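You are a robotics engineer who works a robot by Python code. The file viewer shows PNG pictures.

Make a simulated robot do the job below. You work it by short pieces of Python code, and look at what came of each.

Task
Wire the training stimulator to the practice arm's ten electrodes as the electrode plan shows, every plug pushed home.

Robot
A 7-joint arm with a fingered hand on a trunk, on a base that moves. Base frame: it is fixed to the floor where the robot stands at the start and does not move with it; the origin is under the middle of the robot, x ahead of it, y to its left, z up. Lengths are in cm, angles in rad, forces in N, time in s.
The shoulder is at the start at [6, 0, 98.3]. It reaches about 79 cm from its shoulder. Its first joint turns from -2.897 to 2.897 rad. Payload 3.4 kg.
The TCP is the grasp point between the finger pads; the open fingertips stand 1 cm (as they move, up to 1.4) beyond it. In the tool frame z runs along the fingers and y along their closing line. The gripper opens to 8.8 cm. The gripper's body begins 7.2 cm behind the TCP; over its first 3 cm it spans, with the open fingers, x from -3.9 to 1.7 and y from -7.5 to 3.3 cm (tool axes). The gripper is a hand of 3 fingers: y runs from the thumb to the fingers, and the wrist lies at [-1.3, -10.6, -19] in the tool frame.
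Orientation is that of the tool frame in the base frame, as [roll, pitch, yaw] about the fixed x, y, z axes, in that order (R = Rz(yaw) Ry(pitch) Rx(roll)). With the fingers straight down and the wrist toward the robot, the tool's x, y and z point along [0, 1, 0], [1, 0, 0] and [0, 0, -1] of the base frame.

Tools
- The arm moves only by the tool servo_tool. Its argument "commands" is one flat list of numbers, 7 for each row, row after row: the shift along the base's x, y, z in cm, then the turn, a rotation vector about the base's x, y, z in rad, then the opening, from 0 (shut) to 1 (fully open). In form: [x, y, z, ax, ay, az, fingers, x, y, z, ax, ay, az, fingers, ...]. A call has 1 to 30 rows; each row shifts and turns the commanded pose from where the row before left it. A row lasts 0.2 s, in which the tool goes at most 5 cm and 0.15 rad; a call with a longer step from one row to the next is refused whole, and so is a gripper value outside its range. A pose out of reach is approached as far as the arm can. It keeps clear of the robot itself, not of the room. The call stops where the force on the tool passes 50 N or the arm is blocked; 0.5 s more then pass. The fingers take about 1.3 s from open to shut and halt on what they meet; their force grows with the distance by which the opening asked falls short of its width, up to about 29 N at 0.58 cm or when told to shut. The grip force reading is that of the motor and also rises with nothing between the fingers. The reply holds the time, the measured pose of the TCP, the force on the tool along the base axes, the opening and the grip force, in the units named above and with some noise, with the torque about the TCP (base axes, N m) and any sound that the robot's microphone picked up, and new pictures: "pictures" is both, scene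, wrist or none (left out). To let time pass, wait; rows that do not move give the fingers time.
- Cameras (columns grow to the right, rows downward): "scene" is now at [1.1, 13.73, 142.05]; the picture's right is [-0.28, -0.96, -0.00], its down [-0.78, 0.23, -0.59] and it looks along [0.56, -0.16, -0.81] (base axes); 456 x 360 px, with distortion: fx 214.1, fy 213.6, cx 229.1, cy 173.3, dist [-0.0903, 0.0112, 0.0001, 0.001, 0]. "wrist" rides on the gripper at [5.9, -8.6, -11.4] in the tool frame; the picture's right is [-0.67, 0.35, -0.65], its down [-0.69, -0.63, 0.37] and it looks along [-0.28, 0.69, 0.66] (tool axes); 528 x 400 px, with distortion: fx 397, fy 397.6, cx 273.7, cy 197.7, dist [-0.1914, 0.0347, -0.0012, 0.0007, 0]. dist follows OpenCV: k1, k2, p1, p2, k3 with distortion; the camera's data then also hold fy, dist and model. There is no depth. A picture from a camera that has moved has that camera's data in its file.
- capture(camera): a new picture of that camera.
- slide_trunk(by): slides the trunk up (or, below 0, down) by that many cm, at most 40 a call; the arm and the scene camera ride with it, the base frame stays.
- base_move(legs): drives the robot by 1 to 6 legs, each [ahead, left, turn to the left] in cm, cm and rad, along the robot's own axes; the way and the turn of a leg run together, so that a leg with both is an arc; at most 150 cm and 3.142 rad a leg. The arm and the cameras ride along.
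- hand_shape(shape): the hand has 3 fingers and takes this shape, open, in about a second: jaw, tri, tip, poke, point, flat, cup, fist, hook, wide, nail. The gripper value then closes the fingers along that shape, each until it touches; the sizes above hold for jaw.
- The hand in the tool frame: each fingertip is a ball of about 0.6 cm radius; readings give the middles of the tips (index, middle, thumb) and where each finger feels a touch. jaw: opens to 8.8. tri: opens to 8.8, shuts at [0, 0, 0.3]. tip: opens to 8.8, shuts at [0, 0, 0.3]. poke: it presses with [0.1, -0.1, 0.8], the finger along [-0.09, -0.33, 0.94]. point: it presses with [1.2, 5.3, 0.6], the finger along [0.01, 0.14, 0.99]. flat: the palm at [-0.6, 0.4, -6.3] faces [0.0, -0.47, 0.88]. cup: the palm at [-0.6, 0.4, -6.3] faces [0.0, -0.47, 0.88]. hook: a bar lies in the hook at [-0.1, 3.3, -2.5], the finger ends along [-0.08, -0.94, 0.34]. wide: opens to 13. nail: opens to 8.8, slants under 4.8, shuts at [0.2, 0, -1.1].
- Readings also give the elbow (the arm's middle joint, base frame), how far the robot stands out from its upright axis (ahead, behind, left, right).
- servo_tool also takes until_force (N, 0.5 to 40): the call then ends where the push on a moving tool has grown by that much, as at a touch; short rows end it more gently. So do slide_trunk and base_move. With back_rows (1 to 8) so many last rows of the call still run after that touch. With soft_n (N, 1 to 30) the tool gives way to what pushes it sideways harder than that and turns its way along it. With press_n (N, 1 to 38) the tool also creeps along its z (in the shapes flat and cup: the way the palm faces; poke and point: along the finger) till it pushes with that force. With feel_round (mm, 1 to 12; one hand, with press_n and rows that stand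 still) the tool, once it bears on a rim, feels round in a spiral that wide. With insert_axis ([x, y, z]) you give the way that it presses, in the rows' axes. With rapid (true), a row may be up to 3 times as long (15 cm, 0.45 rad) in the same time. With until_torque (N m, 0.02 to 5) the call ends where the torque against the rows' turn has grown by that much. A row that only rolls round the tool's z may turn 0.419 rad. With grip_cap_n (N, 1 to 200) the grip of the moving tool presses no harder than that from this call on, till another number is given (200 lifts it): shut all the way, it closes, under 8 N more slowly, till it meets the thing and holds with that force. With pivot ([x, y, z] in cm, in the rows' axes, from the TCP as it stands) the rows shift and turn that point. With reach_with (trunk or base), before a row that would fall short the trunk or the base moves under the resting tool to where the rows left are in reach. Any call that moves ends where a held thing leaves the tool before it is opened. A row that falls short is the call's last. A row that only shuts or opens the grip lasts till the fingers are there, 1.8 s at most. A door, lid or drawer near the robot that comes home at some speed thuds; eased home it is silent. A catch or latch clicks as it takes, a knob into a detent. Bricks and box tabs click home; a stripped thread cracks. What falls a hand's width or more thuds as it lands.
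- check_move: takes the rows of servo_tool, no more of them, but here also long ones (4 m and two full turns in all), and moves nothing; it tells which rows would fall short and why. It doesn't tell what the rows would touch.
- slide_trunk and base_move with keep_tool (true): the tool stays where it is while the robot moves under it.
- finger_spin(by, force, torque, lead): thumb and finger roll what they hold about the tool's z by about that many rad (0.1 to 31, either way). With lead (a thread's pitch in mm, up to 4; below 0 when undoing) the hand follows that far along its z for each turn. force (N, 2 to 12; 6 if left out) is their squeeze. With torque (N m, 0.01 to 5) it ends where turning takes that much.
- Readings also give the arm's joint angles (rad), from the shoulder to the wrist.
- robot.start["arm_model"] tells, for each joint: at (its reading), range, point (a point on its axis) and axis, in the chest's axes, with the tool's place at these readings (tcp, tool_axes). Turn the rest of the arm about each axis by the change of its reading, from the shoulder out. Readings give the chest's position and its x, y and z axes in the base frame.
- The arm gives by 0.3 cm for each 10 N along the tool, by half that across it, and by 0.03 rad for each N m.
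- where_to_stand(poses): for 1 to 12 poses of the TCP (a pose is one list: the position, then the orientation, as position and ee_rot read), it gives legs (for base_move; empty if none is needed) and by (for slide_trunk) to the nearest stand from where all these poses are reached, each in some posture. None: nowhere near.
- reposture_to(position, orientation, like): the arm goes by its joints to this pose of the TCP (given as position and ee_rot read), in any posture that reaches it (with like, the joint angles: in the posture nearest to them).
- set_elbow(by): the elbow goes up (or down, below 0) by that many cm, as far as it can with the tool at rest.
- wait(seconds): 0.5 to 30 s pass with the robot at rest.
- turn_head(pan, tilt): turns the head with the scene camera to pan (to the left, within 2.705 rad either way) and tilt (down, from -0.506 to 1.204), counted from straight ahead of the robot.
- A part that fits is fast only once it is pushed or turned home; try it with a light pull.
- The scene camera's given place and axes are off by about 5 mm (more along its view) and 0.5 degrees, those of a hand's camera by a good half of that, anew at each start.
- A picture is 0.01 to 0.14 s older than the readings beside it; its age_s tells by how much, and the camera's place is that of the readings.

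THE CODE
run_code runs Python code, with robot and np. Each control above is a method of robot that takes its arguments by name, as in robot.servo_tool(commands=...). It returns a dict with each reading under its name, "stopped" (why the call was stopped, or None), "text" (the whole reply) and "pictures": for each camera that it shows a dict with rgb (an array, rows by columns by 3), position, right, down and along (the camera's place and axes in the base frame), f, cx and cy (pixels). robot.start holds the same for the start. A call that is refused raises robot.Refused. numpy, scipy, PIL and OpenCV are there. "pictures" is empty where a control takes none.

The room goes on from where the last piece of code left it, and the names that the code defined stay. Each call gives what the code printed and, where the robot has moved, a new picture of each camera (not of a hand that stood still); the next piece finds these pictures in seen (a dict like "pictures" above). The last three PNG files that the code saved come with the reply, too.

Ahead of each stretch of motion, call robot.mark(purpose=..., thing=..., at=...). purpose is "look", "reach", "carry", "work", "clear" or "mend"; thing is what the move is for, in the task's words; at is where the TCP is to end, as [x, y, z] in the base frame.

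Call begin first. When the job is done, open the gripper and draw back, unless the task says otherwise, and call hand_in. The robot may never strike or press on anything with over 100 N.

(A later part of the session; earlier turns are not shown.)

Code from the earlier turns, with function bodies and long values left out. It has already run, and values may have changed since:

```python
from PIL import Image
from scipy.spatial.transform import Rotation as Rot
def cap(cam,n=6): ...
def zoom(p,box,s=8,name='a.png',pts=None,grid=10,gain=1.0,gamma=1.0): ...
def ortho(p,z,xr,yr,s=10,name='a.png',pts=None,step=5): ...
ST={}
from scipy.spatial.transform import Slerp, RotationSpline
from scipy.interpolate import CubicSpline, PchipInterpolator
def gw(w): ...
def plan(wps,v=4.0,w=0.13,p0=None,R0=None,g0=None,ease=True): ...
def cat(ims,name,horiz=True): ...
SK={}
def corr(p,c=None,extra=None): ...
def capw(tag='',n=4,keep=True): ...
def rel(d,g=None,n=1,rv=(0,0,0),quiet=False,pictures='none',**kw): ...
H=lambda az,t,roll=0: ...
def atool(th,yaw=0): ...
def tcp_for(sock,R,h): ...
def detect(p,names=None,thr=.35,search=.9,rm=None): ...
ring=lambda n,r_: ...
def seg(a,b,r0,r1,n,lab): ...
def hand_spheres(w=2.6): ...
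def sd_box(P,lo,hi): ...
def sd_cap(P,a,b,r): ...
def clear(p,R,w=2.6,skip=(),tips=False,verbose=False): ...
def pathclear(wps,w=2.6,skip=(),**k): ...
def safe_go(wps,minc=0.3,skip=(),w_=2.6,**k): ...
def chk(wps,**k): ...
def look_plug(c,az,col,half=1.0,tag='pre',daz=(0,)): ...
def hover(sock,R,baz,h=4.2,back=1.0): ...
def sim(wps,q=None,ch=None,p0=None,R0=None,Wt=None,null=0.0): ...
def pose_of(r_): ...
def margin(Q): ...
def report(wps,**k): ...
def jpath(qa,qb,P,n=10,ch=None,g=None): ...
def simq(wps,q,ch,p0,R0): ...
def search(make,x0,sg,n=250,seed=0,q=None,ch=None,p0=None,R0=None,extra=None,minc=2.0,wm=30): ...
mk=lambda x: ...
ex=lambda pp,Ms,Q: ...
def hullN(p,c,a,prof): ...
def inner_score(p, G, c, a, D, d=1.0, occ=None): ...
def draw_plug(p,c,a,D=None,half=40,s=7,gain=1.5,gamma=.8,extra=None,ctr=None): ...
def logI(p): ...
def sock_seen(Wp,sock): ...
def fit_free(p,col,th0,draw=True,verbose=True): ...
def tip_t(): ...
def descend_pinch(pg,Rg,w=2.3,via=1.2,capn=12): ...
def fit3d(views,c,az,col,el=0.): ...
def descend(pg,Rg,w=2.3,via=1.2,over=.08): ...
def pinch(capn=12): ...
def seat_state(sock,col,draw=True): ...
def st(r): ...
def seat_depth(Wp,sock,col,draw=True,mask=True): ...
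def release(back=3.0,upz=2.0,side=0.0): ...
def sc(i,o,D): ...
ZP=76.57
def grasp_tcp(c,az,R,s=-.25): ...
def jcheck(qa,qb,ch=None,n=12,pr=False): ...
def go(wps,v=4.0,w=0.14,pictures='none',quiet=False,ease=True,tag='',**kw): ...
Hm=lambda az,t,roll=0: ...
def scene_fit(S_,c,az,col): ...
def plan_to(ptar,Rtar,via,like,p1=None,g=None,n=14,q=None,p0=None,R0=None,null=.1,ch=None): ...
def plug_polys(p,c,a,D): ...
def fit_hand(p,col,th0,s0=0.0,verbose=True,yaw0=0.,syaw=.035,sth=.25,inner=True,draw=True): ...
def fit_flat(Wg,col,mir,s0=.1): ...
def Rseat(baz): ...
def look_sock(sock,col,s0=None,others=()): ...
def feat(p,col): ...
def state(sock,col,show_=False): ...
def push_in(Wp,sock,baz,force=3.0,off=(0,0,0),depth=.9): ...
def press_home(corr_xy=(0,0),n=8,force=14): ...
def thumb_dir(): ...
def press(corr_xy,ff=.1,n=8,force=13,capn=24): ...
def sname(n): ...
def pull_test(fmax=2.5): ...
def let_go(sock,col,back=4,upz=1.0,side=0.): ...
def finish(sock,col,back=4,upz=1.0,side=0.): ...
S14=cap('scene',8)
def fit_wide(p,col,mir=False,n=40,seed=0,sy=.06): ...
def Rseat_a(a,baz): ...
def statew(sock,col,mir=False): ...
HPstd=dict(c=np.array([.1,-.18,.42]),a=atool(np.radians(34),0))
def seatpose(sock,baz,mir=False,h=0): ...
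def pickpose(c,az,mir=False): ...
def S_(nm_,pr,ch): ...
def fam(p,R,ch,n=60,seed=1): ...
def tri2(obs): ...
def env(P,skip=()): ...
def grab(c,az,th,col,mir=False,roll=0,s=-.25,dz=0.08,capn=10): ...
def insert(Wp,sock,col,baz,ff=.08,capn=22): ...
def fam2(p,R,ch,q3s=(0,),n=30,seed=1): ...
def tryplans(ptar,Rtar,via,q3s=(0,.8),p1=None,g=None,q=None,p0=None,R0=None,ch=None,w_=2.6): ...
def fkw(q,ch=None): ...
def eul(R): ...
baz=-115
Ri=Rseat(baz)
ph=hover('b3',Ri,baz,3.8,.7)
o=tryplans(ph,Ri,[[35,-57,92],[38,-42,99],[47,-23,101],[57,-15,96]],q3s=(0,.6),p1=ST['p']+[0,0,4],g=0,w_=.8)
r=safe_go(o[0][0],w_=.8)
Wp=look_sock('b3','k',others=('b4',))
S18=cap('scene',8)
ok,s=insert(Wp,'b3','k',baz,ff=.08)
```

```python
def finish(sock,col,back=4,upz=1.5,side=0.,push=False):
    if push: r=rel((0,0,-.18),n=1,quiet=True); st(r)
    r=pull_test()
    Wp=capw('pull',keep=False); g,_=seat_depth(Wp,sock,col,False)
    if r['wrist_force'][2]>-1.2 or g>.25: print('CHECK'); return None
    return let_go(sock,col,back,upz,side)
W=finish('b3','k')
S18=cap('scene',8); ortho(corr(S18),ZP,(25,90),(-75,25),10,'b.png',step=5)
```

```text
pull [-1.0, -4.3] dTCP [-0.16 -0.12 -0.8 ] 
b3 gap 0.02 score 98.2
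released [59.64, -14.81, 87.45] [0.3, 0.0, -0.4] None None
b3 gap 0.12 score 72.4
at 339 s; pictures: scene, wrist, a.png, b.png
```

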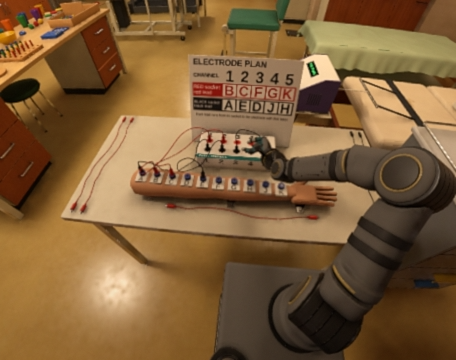

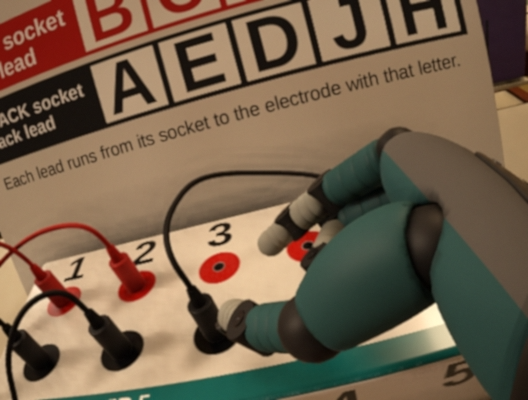

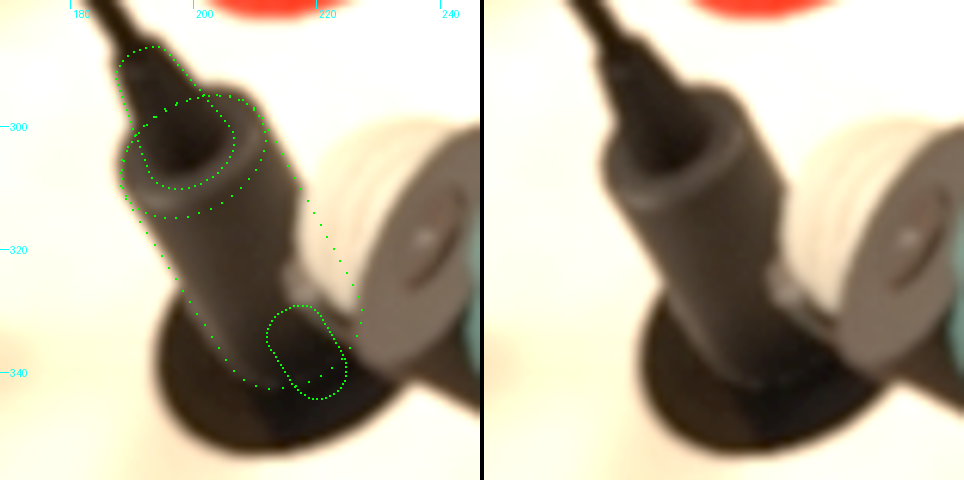

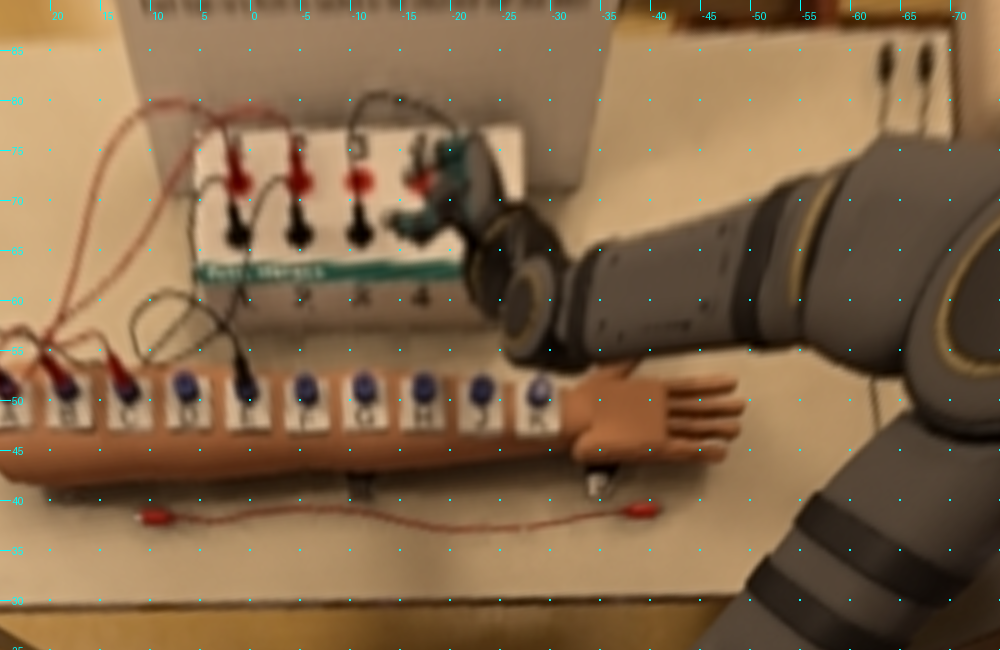

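```python
pe,Re=pickpose([66,-45],-60); pe=pe+[0,0,12]
o=tryplans(pe,Re,[[60,-30,96]],q3s=(0,.8),p1=ST['p']+[-1.2,-2,3.5],g=gw(2.3))
```

```text
0 [ 0.3  0.5  0.1  1.6  0.5  0.2 -1.4] rows 17 clr (4.2, 1, 'plugs', 'idx')
    end [ 0.92  0.74  0.9   1.58 -1.1   0.36 -0.2 ] err 0.000 margin [1.76 1.32 1.43 0.37 1.76 1.51 2.19] dq 0.09 elbow [ 23. -44. 116.] minel 116
1 [ 0.3  0.5  0.1  1.6 -2.6 -0.2  1.7] rows 17 clr (4.2, 1, 'plugs', 'idx')
    end [ 1.09  0.99  1.25  1.58 -1.5   0.58 -0.07] err 0.000 margin [1.48 0.96 0.97 0.37 1.36 1.35 2.15] dq 0.12 elbow [ 22. -49. 112.] minel 111
2 [ 0.6  0.6  0.4  1.6  2.9 -0.2  2.3] rows 38 clr (4.4, 1, 'plugs', 'idx')
    end [ 0.8   0.66  0.71  1.58  2.32 -0.28  2.76] err 0.000 margin [1.94 1.4  1.46 0.3  0.54 1.51 0.24] dq 0.09 elbow [ 23. -42. 118.] minel 118
3 [ 0.8  0.7  0.8  1.6 -0.9  0.3 -0.3] rows 16 clr (4.3, 1, 'plugs', 'idx')
    end [ 1.03  0.87  1.11  1.58 -1.36  0.48 -0.09] err 0.000 margin [1.49 1.19 1.11 0.38 1.5  1.51 2.17] dq 0.09 elbow [ 22. -47. 114.] minel 114
4 [ 0.8  0.7  0.7  1.6  2.3 -0.3  2.7] rows 38 clr (4.4, 1, 'plugs', 'idx')
    end [ 1.01  0.84  1.07  1.58  1.83 -0.45  3.  ] err 0.032 margin [1.78 1.2  1.29 0.28 1.03 1.43 0.  ] dq 0.09 elbow [ 23. -46. 115.] minel 115
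at 339 s; pictures: none, as the robot has not moved
```

```python
robot.mark(purpose='reach',thing='free plug of the black lead of channel 3',at=list(pe-[0,0,12]))
r=safe_go(o[0][0])
Wp=capw('find'); S19=cap('scene',8)
a=ortho(corr(S19),ZP,(45,90),(-70,-20),14,None,step=5); b=ortho(corr(Wp),ZP,(45,90),(-70,-20),14,None,step=5); cat([a,b],'a.png')
```

```text
17 every row is in reach
clearance [(4.2, 1, 'plugs', 'idx'), (6.9, 2, 'plugs', 'thb'), (8.8, 3, 'plugs', 'thb')]
t 342.9 rows 16 stop None p [65.76, -44.71, 89.14] err [-0.09 -0.07  0.13] [-0.005 -0.001  0.002] F [0.0, -0.1, 0.2] w 2.23 gf 0.1 q [ 0.93  0.75  0.92  1.57 -1.12  0.36 -0.2 ]
at 343 s; pictures: scene, wrist, a.png
```

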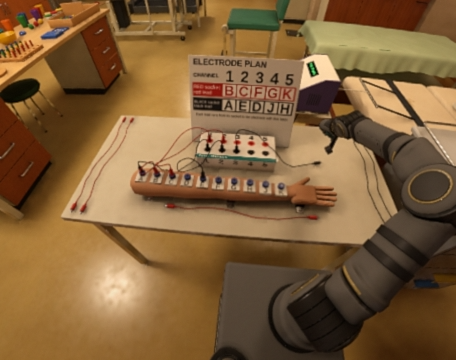

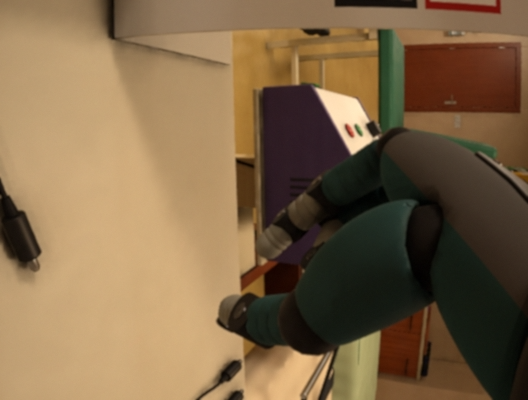

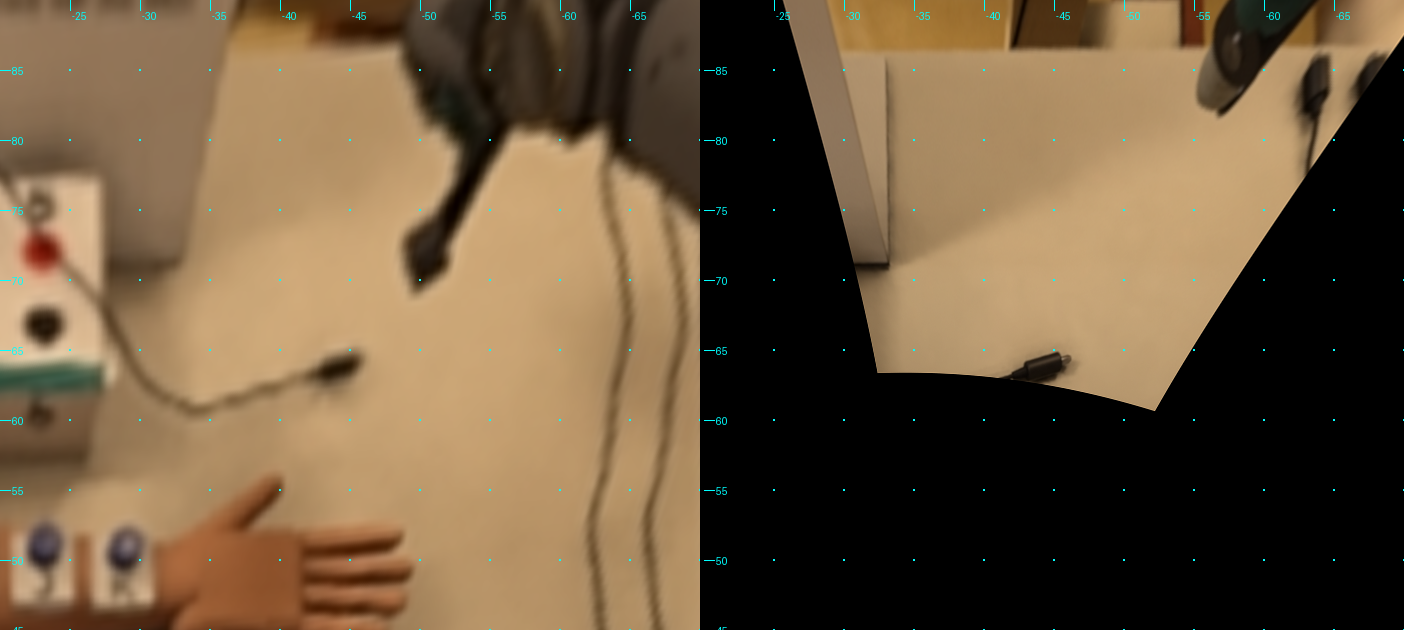

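```python
c,az,Wp=look_plug([63.9,-44.3],-70,'k',daz=(-8,0,8)); print(scene_fit(S19,[63.9,-44.3],-70,'k'))
for th in (32,28):
  for roll in (0,-8,8,-14,14):
    Rg=H(az,th,roll); pg=grasp_tcp(c,az,Rg); print(th,roll,clear(pg,Rg,2.3,verbose=True),(pg+Rg@[5.9,-8.6,-11.4]).round(1))
P=tri2([(corr(S14),(362,152)),(corr(S19),(308.5,178.5))]) ; print(P)
zoom(S19,[270,160,345,215],14,'b.png')
```

```text
plug [ 63.833 -44.133  76.57 ] az -73.1 score 66.3
(array([ 63.68 , -44.241,  76.57 ]), np.float64(-1.2473835317813613), np.float64(-9.607976409584715))
32 0 [(0.2, 'phand', 'cam'), (1.6, 'table', 'idx'), (3.9, 'parm', 'cam')] [ 52.3 -35.7  83.5]
32 -8 [(1.2, 'table', 'idx'), (1.6, 'phand', 'cam'), (5.0, 'parm', 'cam')] [ 53.3 -35.4  84.7]
32 8 [(-1.2, 'phand', 'cam'), (1.7, 'table', 'thb'), (3.0, 'parm', 'cam')] [ 51.5 -35.9  82.3]
32 -14 [(0.9, 'table', 'idx'), (2.6, 'phand', 'cam'), (5.8, 'parm', 'cam')] [ 54.2 -35.1  85.4]
32 14 [(-2.3, 'phand', 'cam'), (1.4, 'table', 'thb'), (2.4, 'parm', 'cam')] [ 51.  -36.1  81.3]
28 0 [(0.9, 'phand', 'cam'), (1.7, 'table', 'idx'), (4.6, 'parm', 'cam')] [ 52.5 -36.2  84.3]
28 -8 [(1.3, 'table', 'idx'), (2.2, 'phand', 'cam'), (5.8, 'parm', 'cam')] [ 53.6 -35.8  85.4]
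28 8 [(-0.5, 'phand', 'cam'), (1.8, 'table', 'thb'), (3.7, 'parm', 'cam')] [ 51.5 -36.5  83. ]
28 -14 [(1.0, 'table', 'idx'), (3.3, 'phand', 'cam'), (6.7, 'parm', 'cam')] [ 54.5 -35.6  86.2]
28 14 [(-1.5, 'phand', 'cam'), (1.5, 'table', 'thb'), (3.1, 'parm', 'cam')] [ 51.  -36.6  82. ]
[ 41.579 -33.021  92.493]
at 343 s; pictures: a.png, b.png
```

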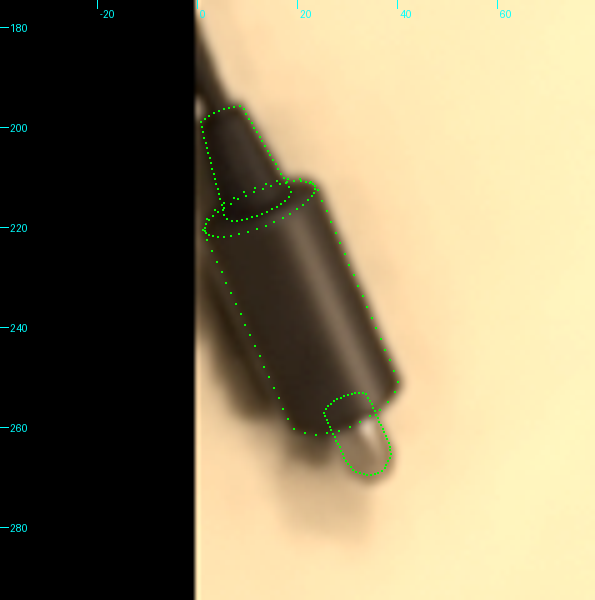

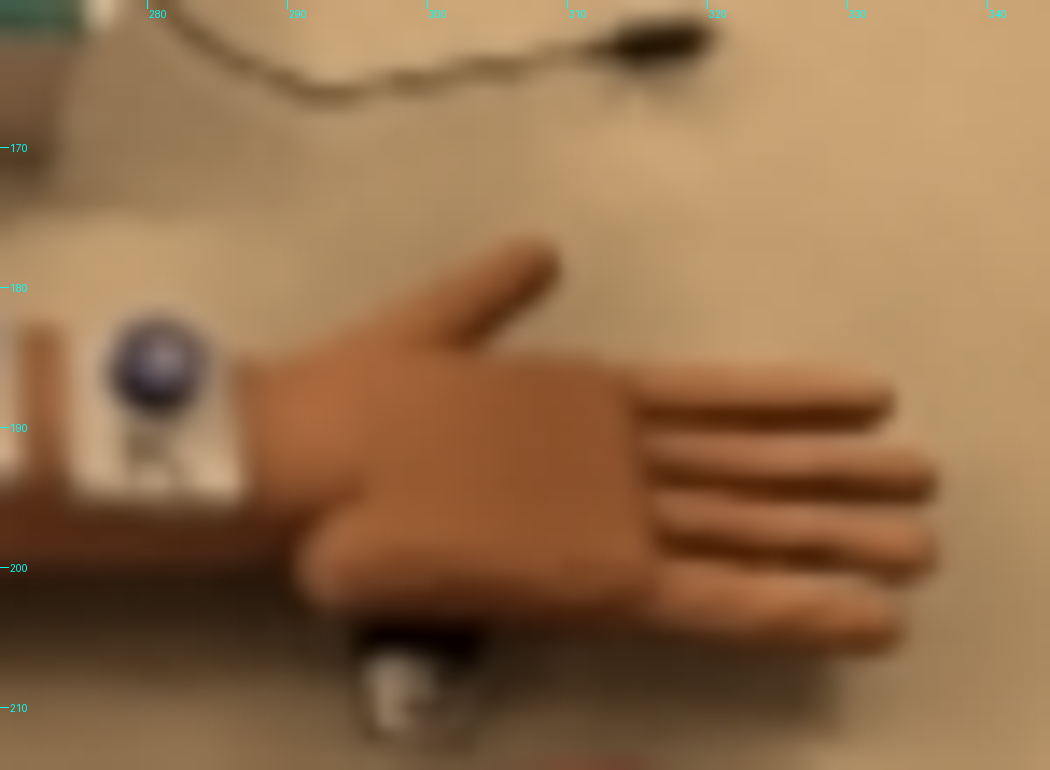

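```python
cK=np.array([63.82,-44.15,ZP]); azK=-72.5
Rg=H(azK,29.5,-4); pg=grasp_tcp(cK,azK,Rg); print(clear(pg,Rg,2.3,verbose=True))
qg=sim([(pg+[0,0,4],Rg,0),(pg,Rg,0)])[0][-1]; print(qg)
for b in (165,180,-165,-150):
    p_,R_=seatpose('D',b,h=-.9); print(b,[x for x in clear(p_,R_,2.6,verbose=True)],clear(p_-R_[:,2]*4+[0,0,1.5],R_,2.6,verbose=True))
ph,Ri=seatpose('D',-175,h=3.5); ph=ph+[-1,0,0]
o=tryplans(ph,Ri,[[60,-38,94],[48,-15,105],[42,5,105],[41,5,95]],q3s=(0,.6),p1=pg+[0,0,4],g=0,q=qg,p0=pg,R0=Rg,w_=.8)
```

```text
[(1.3, 'phand', 'cam'), (1.5, 'table', 'idx'), (4.9, 'parm', 'cam')]
[ 0.494  0.796  0.388  1.636 -1.67   0.268  0.746]
165 [(0.6, 'pads', 'thb'), (1.2, 'plugs', 'thb'), (2.3, 'parm', 'thb')] [(2.7, 'plugs', 'thb'), (4.8, 'pads', 'thb'), (6.4, 'parm', 'thb')]
180 [(0.6, 'pads', 'thb'), (1.5, 'plugs', 'idx'), (2.3, 'parm', 'thb')] [(3.5, 'plugs', 'idx'), (4.8, 'pads', 'thb'), (6.5, 'parm', 'thb')]
-165 [(0.6, 'pads', 'thb'), (0.7, 'plugs', 'idx'), (2.4, 'parm', 'thb')] [(2.5, 'plugs', 'idx'), (4.9, 'pads', 'idx'), (6.6, 'parm', 'idx')]
-150 [(-0.2, 'plugs', 'idx'), (0.5, 'pads', 'thb'), (2.4, 'parm', 'thb')] [(1.5, 'plugs', 'idx'), (4.7, 'pads', 'idx'), (6.5, 'parm', 'idx')]
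0 [-1.2  0.7  0.   1.5 -1.   1.5 -2.9] rows 34 clr (3.0, 34, 'plugs', 'idx')
    end [-0.6   0.91  0.85  1.49 -1.54  1.87 -2.75] err 0.008 margin [2.18 1.15 1.33 0.71 1.32 0.   0.25] dq 0.15 elbow [ 26. -16. 113.] minel 113
1 [-1.2  0.7 -0.   1.5  2.1 -1.5  0.3] rows 25 clr (3.0, 25, 'plugs', 'idx')
    end [ 1.55 -0.8   2.57  1.49  2.44 -1.3   0.13] err 0.057 margin [0.64 0.67 0.   0.   0.43 0.69 2.41] dq 0.22 elbow [ 11. -10. 115.] minel 115
2 [-0.8  0.8  0.6  1.5 -1.4  1.7 -2.8] rows 34 clr (3.0, 34, 'plugs', 'idx')
    end [-0.59  0.92  0.87  1.49 -1.55  1.88 -2.75] err 0.006 margin [2.16 1.14 1.31 0.7  1.31 0.   0.25] dq 0.15 elbow [ 26. -16. 113.] minel 113
3 [-0.8  0.8  0.6  1.5  1.8 -1.7  0.4] rows 27 clr (3.0, 27, 'plugs', 'idx')
    end [ 1.52 -0.81  2.52  1.49  2.47 -1.29  0.11] err 0.194 margin [1.07 0.65 0.04 0.   0.39 0.72 2.41] dq 0.17 elbow [ 10. -10. 115.] minel 112
at 343 s; pictures: none, as the robot has not moved
```

```python
def evalplan(wp,q=None,p0=None,R0=None,ch=None):
    Q,E=sim(wp,q=q,p0=p0,R0=R0,ch=ch); m=margin(Q); dq=np.abs(np.diff(Q,axis=0)).max(); n=len(plan(wp,p0=p0,R0=R0)[0])
    return dict(err=E.max(),m=m.min(),dq=dq,n=n,q=Q[-1],Q=Q)
def search(ptar,Rtar,vias,p1=None,g=None,q=None,p0=None,R0=None,ch=None,q3s=(0,.6,-.6),w_=2.6,top=5):
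    ch_=ST['ch'] if ch is None else ch; out=[]
    for like in fam2(ptar,Rtar,ch_,q3s,n=16):
        for iv,via in enumerate(vias):
            wp=plan_to(ptar,Rtar,via,like,p1=p1,g=g,q=q,p0=p0,R0=R0,null=0,ch=ch); e=evalplan(wp,q,p0,R0,ch)
            e['sc']=e['n']*.02+e['dq']*1.5+e['err']*20+3*max(0,.25-e['m'])+.25*abs(e['q'][2])+(1 if e['q'][1]<0 else 0); e.update(wp=wp,iv=iv); out.append(e)
    out.sort(key=lambda e:e['sc'])
    for i,e in enumerate(out[:top]): print(i,'via',e['iv'],'rows',e['n'],'err %.3f m %.2f dq %.2f'%(e['err'],e['m'],e['dq']),e['q'].round(2),pathclear(e['wp'],w_,p0=p0,R0=R0)[0])
    return out
vias=[[[62,-38,94],[56,-12,104],[46,6,104],[42,5,95]],[[62,-38,92],[54,-15,100],[45,4,100],[42,4.5,93]],[[62,-36,95],[58,-8,104],[48,9,104],[42,6,95]]]
ph,Ri=seatpose('D',180,h=3.5); ph=ph+[-1,0,0]
o=search(ph,Ri,vias,p1=pg+[0,0,4],g=0,q=qg,p0=pg,R0=Rg,w_=.8)
```

```text
0 via 1 rows 33 err 0.000 m 0.02 dq 0.15 [-0.64  0.97  0.85  1.38 -1.53  1.94 -2.74] (3.1, 33, 'plugs', 'idx')
1 via 1 rows 33 err 0.000 m 0.01 dq 0.15 [-0.64  0.97  0.85  1.38 -1.52  1.94 -2.74] (3.1, 33, 'plugs', 'idx')
2 via 1 rows 33 err 0.005 m 0.00 dq 0.15 [-0.65  0.96  0.83  1.38 -1.51  1.93 -2.74] (3.1, 33, 'plugs', 'idx')
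3 via 0 rows 33 err 0.006 m 0.00 dq 0.15 [-0.66  0.94  0.8   1.38 -1.49  1.92 -2.74] (3.1, 33, 'plugs', 'idx')
4 via 1 rows 25 err 0.013 m 0.00 dq 0.17 [-0.58  1.02  0.95  1.38  1.53 -2.    0.4 ] (3.1, 25, 'plugs', 'idx')
at 343 s; pictures: none, as the robot has not moved
```

```python
def jshow(qa,qb,anchor=None,n=12,w=.8):
    P=[fkw(qa+(qb-qa)*t) for t in np.linspace(0,1,n+1)]
    print('  ',[p.round(0).astype(int).tolist() for p,R in P]); print('   clr',[clear(p,R,w) for p,R in P])
    if anchor is not None: print('   dist',[int(np.linalg.norm(p-anchor)) for p,R in P],'pin dn',[round(float((R@HPstd['a'])[2]),1) for p,R in P])
pl=np.array([62,-39,92.]); ql=sim([(pg+[0,0,4],Rg,0),(pl,Rg,0)],q=qg,p0=pg,R0=Rg)[0][-1]; print(ql)
for b in (180,-172):
  ph,Ri=seatpose('D',b,h=5); ph=ph+[-2.5,0,0]
  for like in fam2(ph,Ri,ST['ch'],(0,)):
    print(b,like.round(2)); jshow(ql,like,SK['b3']+[0,0,4])
    print('   ',end=''); report([(seatpose('D',b,h=-1)[0],Ri,0)],q=like,p0=ph,R0=Ri)
```

```text
[ 0.697  0.474  0.758  1.695 -1.027  0.529  0.155]
180 [-1.22  0.73 -0.01  1.41 -0.98  1.6  -2.86]
   [[62, -39, 92], [62, -36, 91], [61, -33, 90], [61, -29, 90], [61, -26, 90], [60, -22, 90], [59, -18, 90], [57, -14, 90], [55, -10, 91], [53, -6, 91], [50, -3, 91], [47, 1, 92], [43, 4, 93]]
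   clr [9.0, 9.0, 7.9, 6.1, 5.3, 4.4, 4.8, 4.4, 3.2, 0.7, 1.0, 1.2, 4.4]
   dist [28, 25, 21, 18, 15, 11, 8, 6, 7, 10, 14, 19, 24] pin dn [-0.1, 0.1, 0.1, 0.2, 0.1, -0.0, -0.2, -0.3, -0.5, -0.7, -0.9, -1.0, -1.0]
   end [-1.18  0.88 -0.03  1.35 -0.99  1.51 -2.81] err 0.000 margin [1.66 1.18 2.54 1.16 1.87 0.43 0.15] dq 0.04 elbow [ 18. -10. 113.] minel 113
180 [-1.23  0.73 -0.03  1.41  2.17 -1.6   0.27]
   [[62, -39, 92], [64, -29, 92], [66, -19, 93], [67, -12, 95], [67, -5, 98], [67, -1, 100], [67, 2, 101], [66, 4, 102], [64, 5, 101], [61, 5, 99], [56, 5, 97], [50, 4, 95], [43, 4, 93]]
   clr [9.0, 8.6, 9.0, 7.7, 8.7, 9.0, 9.0, 9.0, 9.0, 8.6, 6.9, 5.2, 4.4]
   dist [28, 18, 11, 10, 14, 18, 20, 22, 21, 20, 19, 20, 24] pin dn [-0.1, -0.3, -0.5, -0.7, -0.8, -0.9, -0.9, -0.9, -0.9, -1.0, -1.0, -1.0, -1.0]
   end [-1.19  0.88 -0.05  1.35  2.16 -1.5   0.33] err 0.000 margin [1.64 1.18 2.52 1.16 0.69 0.43 2.67] dq 0.04 elbow [ 18. -10. 113.] minel 113
-172 [-1.22  0.63 -0.01  1.57 -1.06  1.48 -2.86]
   [[62, -39, 92], [62, -36, 91], [61, -32, 90], [61, -29, 90], [60, -25, 90], [59, -22, 90], [58, -18, 90], [57, -14, 90], [55, -10, 91], [53, -6, 91], [50, -2, 92], [46, 1, 92], [43, 4, 93]]
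   clr [9.0, 9.0, 7.7, 6.1, 5.3, 4.8, 4.9, 4.5, 2.9, 1.2, 1.1, 1.2, 4.3]
   dist [28, 24, 21, 18, 14, 11, 7, 6, 7, 11, 15, 19, 24] pin dn [-0.1, 0.1, 0.1, 0.2, 0.1, 0.0, -0.1, -0.3, -0.5, -0.7, -0.9, -1.0, -1.0]
   end [-1.19  0.79 -0.03  1.52 -1.08  1.38 -2.79] err 0.000 margin [1.65 1.27 2.53 1.   1.78 0.56 0.16] dq 0.04 elbow [ 17. -11. 115.] minel 115
-172 [-1.25  0.63 -0.04  1.57  2.1  -1.47  0.27]
   [[62, -39, 92], [64, -29, 91], [65, -20, 92], [65, -11, 94], [65, -5, 96], [65, 0, 98], [64, 3, 99], [63, 5, 100], [61, 6, 100], [58, 6, 98], [54, 6, 97], [49, 5, 94], [43, 4, 93]]
   clr [9.0, 8.3, 8.5, 5.9, 7.2, 9.0, 9.0, 9.0, 8.6, 8.5, 6.5, 5.0, 4.3]
   dist [28, 18, 10, 8, 12, 16, 19, 21, 21, 21, 20, 21, 24] pin dn [-0.1, -0.3, -0.5, -0.7, -0.8, -0.9, -0.9, -0.9, -1.0, -1.0, -1.0, -1.0, -1.0]
   end [-1.21  0.79 -0.06  1.52  2.07 -1.37  0.35] err 0.000 margin [1.63 1.27 2.5  1.   0.77 0.57 2.66] dq 0.04 elbow [ 17. -11. 115.] minel 115
at 343 s; pictures: none, as the robot has not moved
```

```python
vias=[[[62,-38,92],[54,-15,100],[45,4,99],[42,4.5,93]],[[62,-38,93],[56,-12,102],[47,5,100],[43,5,94]],[[60,-38,93],[50,-18,101],[43,0,99],[42,4,93]],[[60,-38,92],[46,-20,99],[40,-3,96],[41,3,92]]]
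for b in (-170,-165):
    ph,Ri=seatpose('D',b,h=3.0); ph=ph+[-1.2,0,0]
    o=search(ph,Ri,vias,p1=pg+[0,0,4],g=0,q=qg,p0=pg,R0=Rg,w_=.8,q3s=(0,-.6))
```

```text
0 via 1 rows 34 err 0.000 m 0.15 dq 0.15 [-0.56  0.87  0.87  1.59 -1.58  1.81 -2.75] (2.8, 34, 'plugs', 'idx')
1 via 0 rows 34 err 0.000 m 0.14 dq 0.15 [-0.55  0.88  0.88  1.59 -1.58  1.81 -2.75] (2.8, 34, 'plugs', 'idx')
2 via 3 rows 34 err 0.000 m 0.14 dq 0.14 [-0.53  0.9   0.91  1.59 -1.61  1.84 -2.75] (2.8, 34, 'plugs', 'idx')
3 via 2 rows 34 err 0.000 m 0.13 dq 0.14 [-0.53  0.9   0.91  1.59 -1.61  1.83 -2.75] (2.8, 34, 'plugs', 'idx')
4 via 1 rows 34 err 0.000 m 0.12 dq 0.16 [-0.56  0.87  0.87  1.59 -1.58  1.81 -2.75] (2.8, 34, 'plugs', 'idx')
0 via 1 rows 35 err 0.000 m 0.21 dq 0.15 [-0.51  0.83  0.89  1.69 -1.61  1.74 -2.76] (2.6, 35, 'plugs', 'idx')
1 via 0 rows 35 err 0.000 m 0.21 dq 0.15 [-0.51  0.83  0.9   1.69 -1.62  1.75 -2.76] (2.6, 35, 'plugs', 'idx')
2 via 2 rows 35 err 0.000 m 0.20 dq 0.14 [-0.49  0.85  0.93  1.69 -1.64  1.77 -2.76] (2.6, 35, 'plugs', 'idx')
3 via 3 rows 35 err 0.000 m 0.20 dq 0.17 [-0.49  0.85  0.93  1.69 -1.64  1.77 -2.76] (2.6, 35, 'plugs', 'idx')
4 via 1 rows 35 err 0.000 m 0.19 dq 0.16 [-0.51  0.83  0.89  1.69 -1.61  1.74 -2.76] (2.6, 35, 'plugs', 'idx')
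at 343 s; pictures: none, as the robot has not moved
```

```python
ph,Ri=seatpose('D',-170,h=3.0); ph=ph+[-1.2,0,0]
o=search(ph,Ri,vias,p1=pg+[0,0,4],g=0,q=qg,p0=pg,R0=Rg,w_=.8,q3s=(0,-.6),top=0)
for e in o:
    if e['n']<30: print(e['iv'],e['n'],'err %.3f m %.2f dq %.2f'%(e['err'],e['m'],e['dq']),e['q'].round(2),margin(e['Q']).round(2))
def blendplan(P,Rs,ts,n=14,g=0,p1=None,R0=None):
    P=np.array(P,float); s=np.r_[0,np.cumsum(np.linalg.norm(np.diff(P,axis=0),axis=1))]; f=PchipInterpolator(s/s[-1],P); fr=Slerp(ts,Rot.from_matrix(np.array(Rs)))
    return ([(P[0],Rs[0],g)] if p1 else [])+[(f(t),fr(t).as_matrix(),g) for t in np.linspace(0,1,n+1)[1:]]
print('direct')
for iv,via in enumerate(vias):
  for mid in (None,H(-73,-30),H(-90,-58),H(-110,-40)):
    Rs,ts=([Rg,Ri],[0,1]) if mid is None else ([Rg,mid,Ri],[0,.45,1])
    wp=blendplan([pg+[0,0,4]]+via+[ph],Rs,ts,p1=True); e=evalplan(wp,qg,pg,Rg)
    print(iv,e['n'],'err %.3f m %.2f dq %.2f'%(e['err'],e['m'],e['dq']),e['q'].round(2))
```

```text
1 24 err 0.000 m 0.07 dq 0.20 [-0.45  1.    1.06  1.59  1.41 -1.94  0.39] [1.43 1.06 0.96 0.27 1.34 0.07 2.41]
0 23 err 0.000 m 0.14 dq 0.21 [ 1.42 -0.8   2.42  1.59  2.48 -1.16  0.09] [1.37 0.67 0.15 0.14 0.38 0.85 2.33]
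1 23 err 0.000 m 0.08 dq 0.18 [ 1.47 -0.77  2.48  1.59  2.43 -1.18  0.12] [1.39 0.69 0.08 0.3  0.44 0.82 2.41]
0 23 err 0.000 m 0.00 dq 0.18 [ 1.52 -0.75  2.57  1.59  2.37 -1.21  0.15] [1.2  0.72 0.   0.16 0.5  0.79 2.41]
2 23 err 0.053 m 0.00 dq 0.19 [ 1.52 -0.75  2.57  1.59  2.37 -1.21  0.15] [0.71 0.72 0.   0.   0.5  0.8  2.41]
2 23 err 0.115 m 0.00 dq 0.17 [ 1.52 -0.75  2.57  1.59  2.37 -1.21  0.15] [0.96 0.72 0.   0.   0.5  0.8  2.4 ]
3 23 err 0.635 m 0.00 dq 0.24 [ 1.52 -0.75  2.57  1.59  2.37 -1.21  0.15] [0.55 0.72 0.   0.   0.5  0.79 2.41]
3 23 err 0.763 m 0.00 dq 0.20 [ 1.52 -0.75  2.57  1.59  2.37 -1.21  0.15] [0.66 0.72 0.   0.   0.5  0.8  2.41]
direct
0 21 err 0.397 m 0.00 dq 0.49 [-1.45  0.68 -0.35  1.6  -0.92  1.29  3.  ]
0 24 err 0.085 m 0.00 dq 0.82 [ 1.21 -1.01  2.07  1.59 -0.3   1.06  3.  ]
0 25 err 0.000 m 0.00 dq 0.31 [ 1.52 -0.75  2.57  1.59  2.37 -1.21  0.15]
0 23 err 0.069 m 0.00 dq 0.66 [ 1.21 -1.01  2.07  1.59 -0.3   1.06  3.  ]
1 21 err 0.389 m 0.00 dq 0.48 [-1.44  0.68 -0.33  1.6  -0.93  1.3   3.  ]
1 24 err 0.543 m 0.00 dq 0.59 [-0.65  0.78  0.72  1.62 -1.46  1.71  3.  ]
1 25 err 0.000 m 0.14 dq 0.58 [ 1.43 -0.8   2.43  1.59  2.47 -1.17  0.1 ]
1 23 err 0.004 m 0.00 dq 0.16 [ 1.08 -1.47  1.61  1.59  0.4   1.08  2.54]
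2 20 err 0.006 m 0.00 dq 0.14 [ 1.21 -1.01  2.07  1.59 -0.3   1.06  3.  ]
2 24 err 0.217 m 0.00 dq 0.66 [ 1.21 -1.01  2.07  1.59 -0.3   1.06  3.  ]
2 25 err 0.043 m 0.00 dq 0.53 [ 1.52 -0.75  2.57  1.59  2.37 -1.21  0.15]
2 22 err 0.189 m 0.00 dq 0.74 [ 1.21 -1.01  2.07  1.59 -0.3   1.06  3.  ]
3 20 err 0.000 m 0.12 dq 0.14 [ 1.15 -1.13  1.93  1.59 -0.11  1.03  2.88]
3 24 err 1.070 m 0.00 dq 0.68 [ 1.21 -1.01  2.06  1.59 -0.3   1.06  3.  ]
3 25 err 0.389 m 0.00 dq 0.46 [ 1.52 -0.75  2.57  1.59  2.37 -1.21  0.15]
3 22 err 0.736 m 0.00 dq 0.70 [ 1.21 -1.01  2.06  1.59 -0.3   1.06  3.  ]
at 343 s; pictures: none, as the robot has not moved
```

```python
pl=np.array([56,-40,98.]); ql=sim([(pg+[0,0,4],Rg,0),(pl,Rg,0)],q=qg,p0=pg,R0=Rg)[0][-1]; print(ql.round(2))
for ch in ([3,-12,98.6,0],[3,-5,98.6,0]):
    p0=pl+np.array(ch[:3])-ST['ch'][:3]; print(ch,p0)
    ph,Ri=seatpose('D',180,h=3.0); ph=ph+[-1.2,0,0]
    vias=[[[52,-3,102],[44,5,98]],[[55,0,102],[46,6,99]],[[48,-6,101],[42,3,96]]]
    o=search(ph,Ri,vias,g=0,q=ql,p0=p0,R0=Rg,w_=.8,ch=ch,top=7)
```

```text
[ 1.11  0.16  1.06  1.87 -0.58  0.52 -0.2 ]
[3, -12, 98.6, 0] [ 55.93 -21.6   98.  ]
0 via 0 rows 32 err 0.000 m 0.30 dq 0.05 [ 0.07  0.6   1.14  2.2  -1.5   1.71 -2.54] (3.0, 32, 'plugs', 'idx')
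1 via 0 rows 32 err 0.000 m 0.29 dq 0.05 [ 0.08  0.6   1.14  2.2  -1.5   1.71 -2.54] (3.0, 32, 'plugs', 'idx')
2 via 0 rows 32 err 0.000 m 0.30 dq 0.05 [ 0.07  0.6   1.14  2.2  -1.5   1.71 -2.54] (3.0, 32, 'plugs', 'idx')
3 via 1 rows 32 err 0.000 m 0.30 dq 0.05 [ 0.07  0.59  1.13  2.2  -1.5   1.7  -2.54] (3.0, 32, 'plugs', 'idx')
4 via 1 rows 32 err 0.000 m 0.30 dq 0.05 [ 0.07  0.59  1.13  2.2  -1.5   1.7  -2.54] (3.0, 32, 'plugs', 'idx')
5 via 1 rows 32 err 0.000 m 0.28 dq 0.05 [ 0.07  0.59  1.13  2.2  -1.5   1.7  -2.54] (3.0, 32, 'plugs', 'idx')
6 via 2 rows 32 err 0.000 m 0.32 dq 0.06 [ 0.06  0.57  1.12  2.2  -1.49  1.69 -2.54] (3.0, 32, 'plugs', 'idx')
[3, -5, 98.6, 0] [ 55.93 -14.6   98.  ]
0 via 0 rows 32 err 0.000 m 0.14 dq 0.05 [ 0.38  0.36  1.23  2.43 -1.5   1.46 -2.55] (3.0, 32, 'plugs', 'idx')
1 via 0 rows 32 err 0.000 m 0.14 dq 0.05 [ 0.39  0.36  1.24  2.43 -1.51  1.47 -2.55] (3.0, 32, 'plugs', 'idx')
2 via 0 rows 32 err 0.000 m 0.14 dq 0.05 [ 0.38  0.36  1.23  2.43 -1.5   1.47 -2.55] (3.0, 32, 'plugs', 'idx')
3 via 1 rows 32 err 0.000 m 0.14 dq 0.05 [ 0.41  0.38  1.26  2.43 -1.52  1.49 -2.55] (3.0, 32, 'plugs', 'idx')
4 via 1 rows 32 err 0.000 m 0.14 dq 0.05 [ 0.41  0.38  1.26  2.43 -1.52  1.49 -2.55] (3.0, 32, 'plugs', 'idx')
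5 via 1 rows 32 err 0.000 m 0.14 dq 0.05 [ 0.41  0.38  1.26  2.43 -1.52  1.49 -2.55] (3.0, 32, 'plugs', 'idx')
6 via 2 rows 32 err 0.000 m 0.14 dq 0.07 [ 1.08 -0.42  1.85  2.43 -1.03  0.86 -2.76] (3.0, 32, 'plugs', 'idx')
at 343 s; pictures: none, as the robot has not moved
```

```python
ph,Ri=seatpose('D',-168,h=3.0); ph=ph+[-1.2,0,0]
rs=np.random.RandomState(0); out=[]
likes=[l for l in fam2(ph,Ri,ST['ch'],(0,-.5,-1.0,.5),n=16) if l[5]<0]; print([l.round(1) for l in likes])
import time; t0=time.time()
while time.time()-t0<60:
    like=likes[rs.randint(len(likes))]
    via=[[rs.uniform(58,66),rs.uniform(-40,-30),rs.uniform(92,97)],[rs.uniform(50,60),rs.uniform(-18,-6),rs.uniform(99,103)],[rs.uniform(44,50),rs.uniform(2,7),rs.uniform(98,101)],[43,5,93.5]]
    wp=plan_to(ph,Ri,via,like,p1=pg+[0,0,4],g=0,q=qg,p0=pg,R0=Rg,null=0); e=evalplan(wp,qg,pg,Rg)
    e['sc']=e['n']*.02+e['dq']*1.5+e['err']*20+3*max(0,.3-e['m'])+.25*abs(e['q'][2])+(1 if e['q'][1]<0 else 0); e.update(via=via,like=like); out.append(e)
out.sort(key=lambda e:e['sc']); print(len(out))
for e in out[:6]: print(e['n'],'err %.3f m %.2f dq %.2f'%(e['err'],e['m'],e['dq']),e['q'].round(2),np.round(e['via']).tolist(),e['like'].round(1),'minq2 %.2f'%e['Q'][:,1].min())
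best=out[0]
```

```text
[array([-1.2,  0.6, -0.1,  1.6,  2. , -1.4,  0.3]), array([-1.4,  0.7, -0.2,  1.6,  2.1, -1.3,  0.3]), array([-2. ,  1. , -1.1,  1.6,  2.9, -1. , -0.2]), array([-2.1,  1.5, -1.5,  1.6, -2.7, -1. , -0.6]), array([-0.8,  0.7,  0.5,  1.6,  1.8, -1.6,  0.4])]
662
23 err 0.000 m 0.24 dq 0.19 [-0.55  0.84  0.86  1.63  1.56 -1.77  0.39] [[65.0, -30.0, 94.0], [59.0, -7.0, 102.0], [48.0, 4.0, 100.0], [43.0, 5.0, 94.0]] [-1.4  0.7 -0.2  1.6  2.1 -1.3  0.3] minq2 0.23
23 err 0.000 m 0.18 dq 0.18 [-0.5   0.89  0.94  1.63  1.51 -1.82  0.39] [[66.0, -33.0, 95.0], [58.0, -6.0, 100.0], [49.0, 4.0, 100.0], [43.0, 5.0, 94.0]] [-1.4  0.7 -0.2  1.6  2.1 -1.3  0.3] minq2 0.29
24 err 0.000 m 0.18 dq 0.17 [-0.5   0.9   0.95  1.63  1.5  -1.83  0.39] [[66.0, -33.0, 93.0], [60.0, -8.0, 100.0], [45.0, 6.0, 101.0], [43.0, 5.0, 94.0]] [-1.2  0.6 -0.1  1.6  2.  -1.4  0.3] minq2 0.32
23 err 0.000 m 0.18 dq 0.19 [-0.5   0.9   0.95  1.63  1.5  -1.83  0.39] [[65.0, -33.0, 92.0], [58.0, -7.0, 102.0], [47.0, 6.0, 98.0], [43.0, 5.0, 94.0]] [-1.4  0.7 -0.2  1.6  2.1 -1.3  0.3] minq2 0.17
23 err 0.000 m 0.17 dq 0.18 [-0.49  0.9   0.96  1.63  1.49 -1.84  0.39] [[63.0, -32.0, 95.0], [58.0, -7.0, 102.0], [46.0, 3.0, 100.0], [43.0, 5.0, 94.0]] [-1.4  0.7 -0.2  1.6  2.1 -1.3  0.3] minq2 0.21
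23 err 0.000 m 0.17 dq 0.17 [-0.49  0.91  0.96  1.63  1.49 -1.84  0.39] [[65.0, -35.0, 92.0], [58.0, -6.0, 101.0], [44.0, 3.0, 99.0], [43.0, 5.0, 94.0]] [-1.2  0.6 -0.1  1.6  2.  -1.4  0.3] minq2 0.32
at 343 s; pictures: none, as the robot has not moved
```

```python
Rg,pg=grab(cK,azK,29.5,'k',roll=-4,dz=.13)
baz=-168; Ri=Rseat(baz); ph=tcp_for('D',Ri,3.2)+[-1.2,0,0]
wp=plan_to(ph,Ri,best['via'],best['like'],p1=ST['p']+[0,0,4],g=0,null=0); report(wp); print(pathclear(wp,.8)); chk(wp)
print(clear(tcp_for('D',Ri,-.9),Ri,2.6,verbose=True))
```

```text
down err [-0.167  0.027  0.112] F [-0.3, 0.4, 0.2] [[0.28, 1.91, 1.03], None, None] False
pinch w 0.64 gf 10.5 F [-1.4, -0.1, 3.0] [[0.11, 1.06, 0.43], [-0.72, -0.27, -4.7], [0.08, -0.97, 0.29]] [[0.06, 0.91, 0.59], None, [0.07, -0.49, 0.31]]
eased 0.73 4.3 [[0.0, 1.11, 0.41], [-0.73, -0.19, -4.84], [0.08, -1.0, 0.26]] [[-0.03, 0.69, 0.38], None, [0.0, -0.49, 0.19]]
in hand: s 0.26 n 0.11 y -0.01 th 29.3 yaw -2.3 score 45.7 c [-0.134  0.037  0.563] tip [-1.907 -0.046  1.557]
end [-0.56  0.89  0.88  1.63  1.47 -1.85  0.43] err 0.000 margin [1.82 1.17 1.35 0.49 1.36 0.15 2.4 ] dq 0.17 elbow [ 26. -17. 113.] minel 113
[(3.2, 23, 'plugs', 'idx'), (3.7, 1, 'phand', 'cam'), (3.7, 22, 'plugs', 'thb')]
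23 every row is in reach
[(0.9, 'pads', 'thb'), (1.2, 'plugs', 'idx'), (2.5, 'parm', 'thb')]
at 351 s; pictures: scene, wrist, b.png
```

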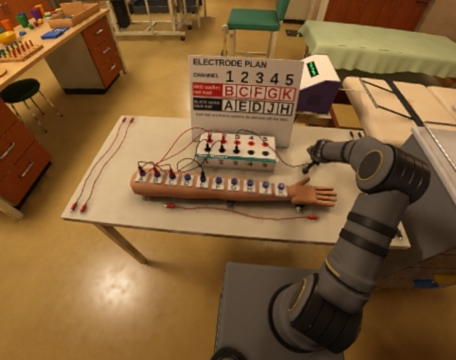

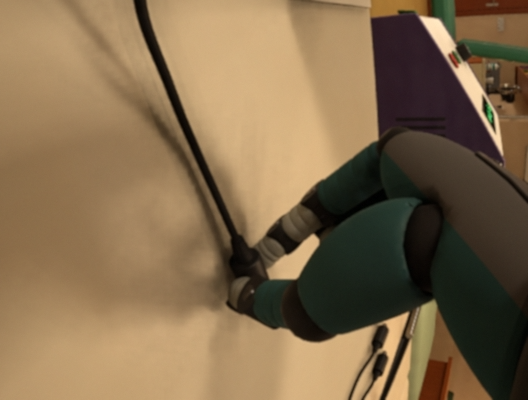

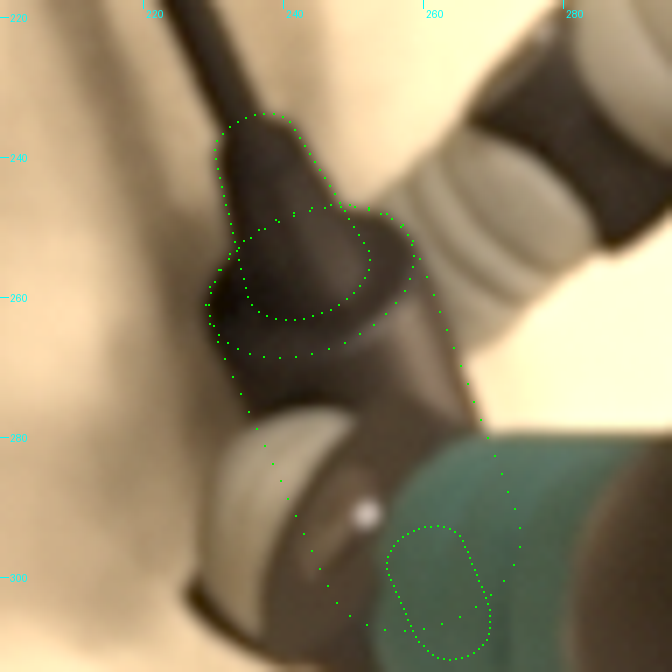

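```python
robot.mark(purpose='carry',thing='black lead of channel 3 to electrode D',at=list(ph))
r=safe_go(wp,w_=.8); print(r['fingertips'],r.get('touch'))
Wp=look_sock('D','k')
S20=cap('scene',8); zoom(S20,[120,110,300,230],7,'b.png')
```

```text
23 every row is in reach
clearance [(3.2, 23, 'plugs', 'idx'), (3.7, 1, 'phand', 'cam'), (3.7, 22, 'plugs', 'thb')]
t 355.6 rows 22 stop stopped in row 22: the held thing left the tool; the commanded pose is now the measured one p [44.5, 4.46, 97.04] err [0.6  0.52 6.09] [-0.042 -0.09   0.207] F [0.7, 0.4, 0.6] w 0.0 gf 6.4 q [-0.47  0.68  0.92  1.8   1.38 -1.72  0.31] thud
[[0.08, 0.57, 0.37], [-0.77, -0.34, -4.01], [0.0, -0.45, 0.29]] None
in hand: s 0.77 n 0.02 y 0.00 th 8.2 yaw -2.1 score 14.7 c [-0.722  0.034  0.456] tip [-2.735 -0.039  0.745]
axis [-0.239 -0.18  -0.954]
at 356 s; pictures: scene, wrist, a.png, b.png
```

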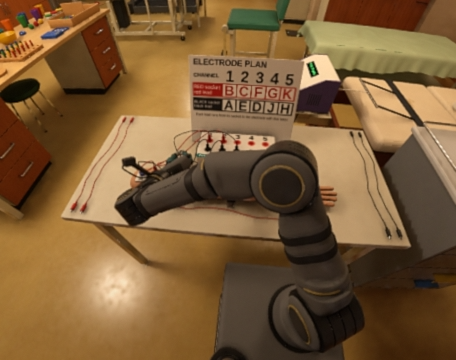

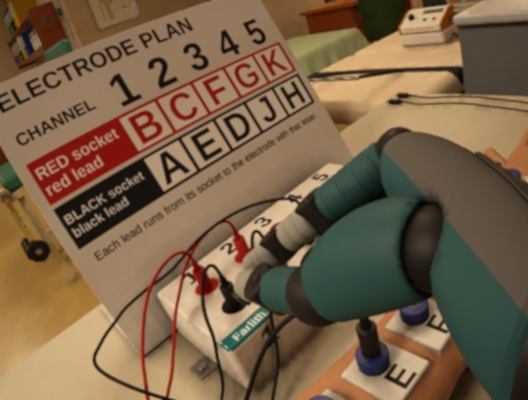

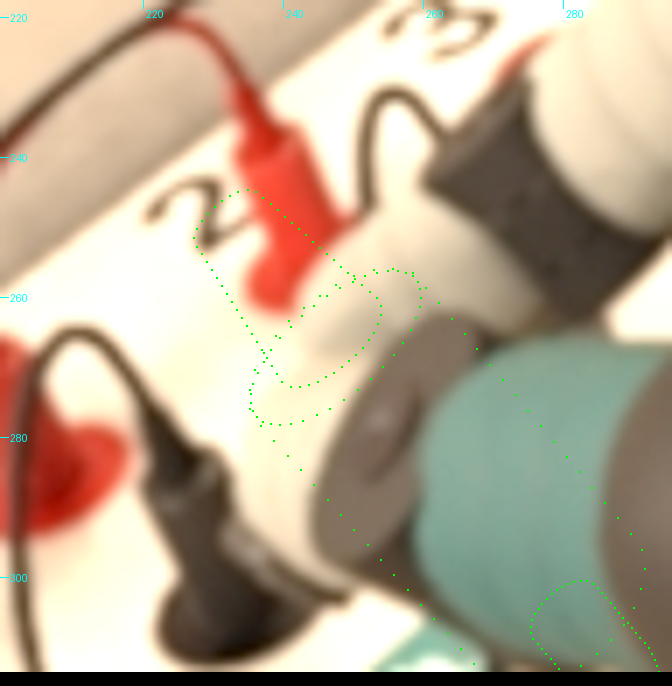

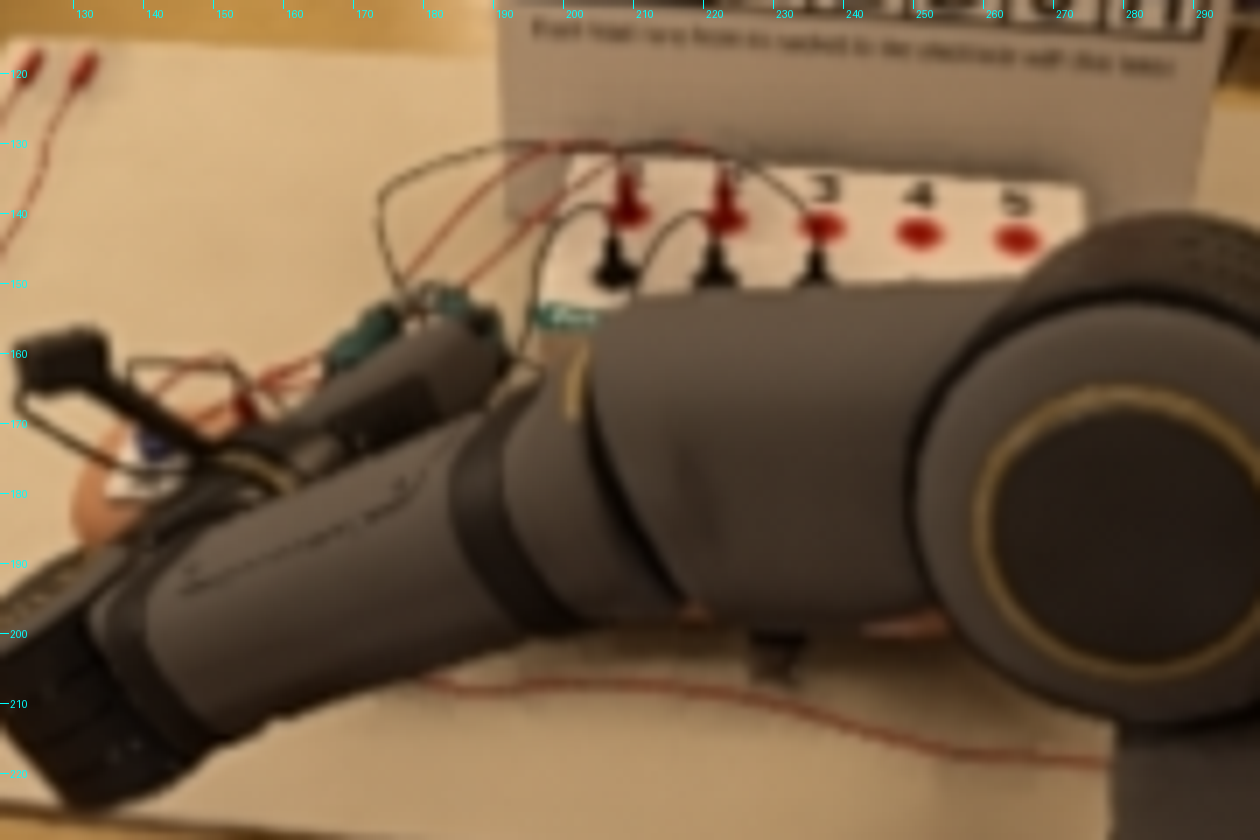

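```python
MISHAP=['b3-D plug dropped during carry (~20 cm)']
Image.fromarray(Wp['rgb']).resize((1320,1000),Image.LANCZOS).save('a.png')
a=ortho(corr(S20),ZP,(40,80),(-15,35),14,None,step=5); b=ortho(corr(Wp),ZP,(40,80),(-15,35),14,None,step=5); cat([a,b],'b.png')
print(corr(Wp)['position'],ST['q'])
```

```text
[ 33.36   10.274 106.47 ] [-0.466  0.681  0.915  1.799  1.375 -1.723  0.307]
at 356 s; pictures: a.png, b.png
```

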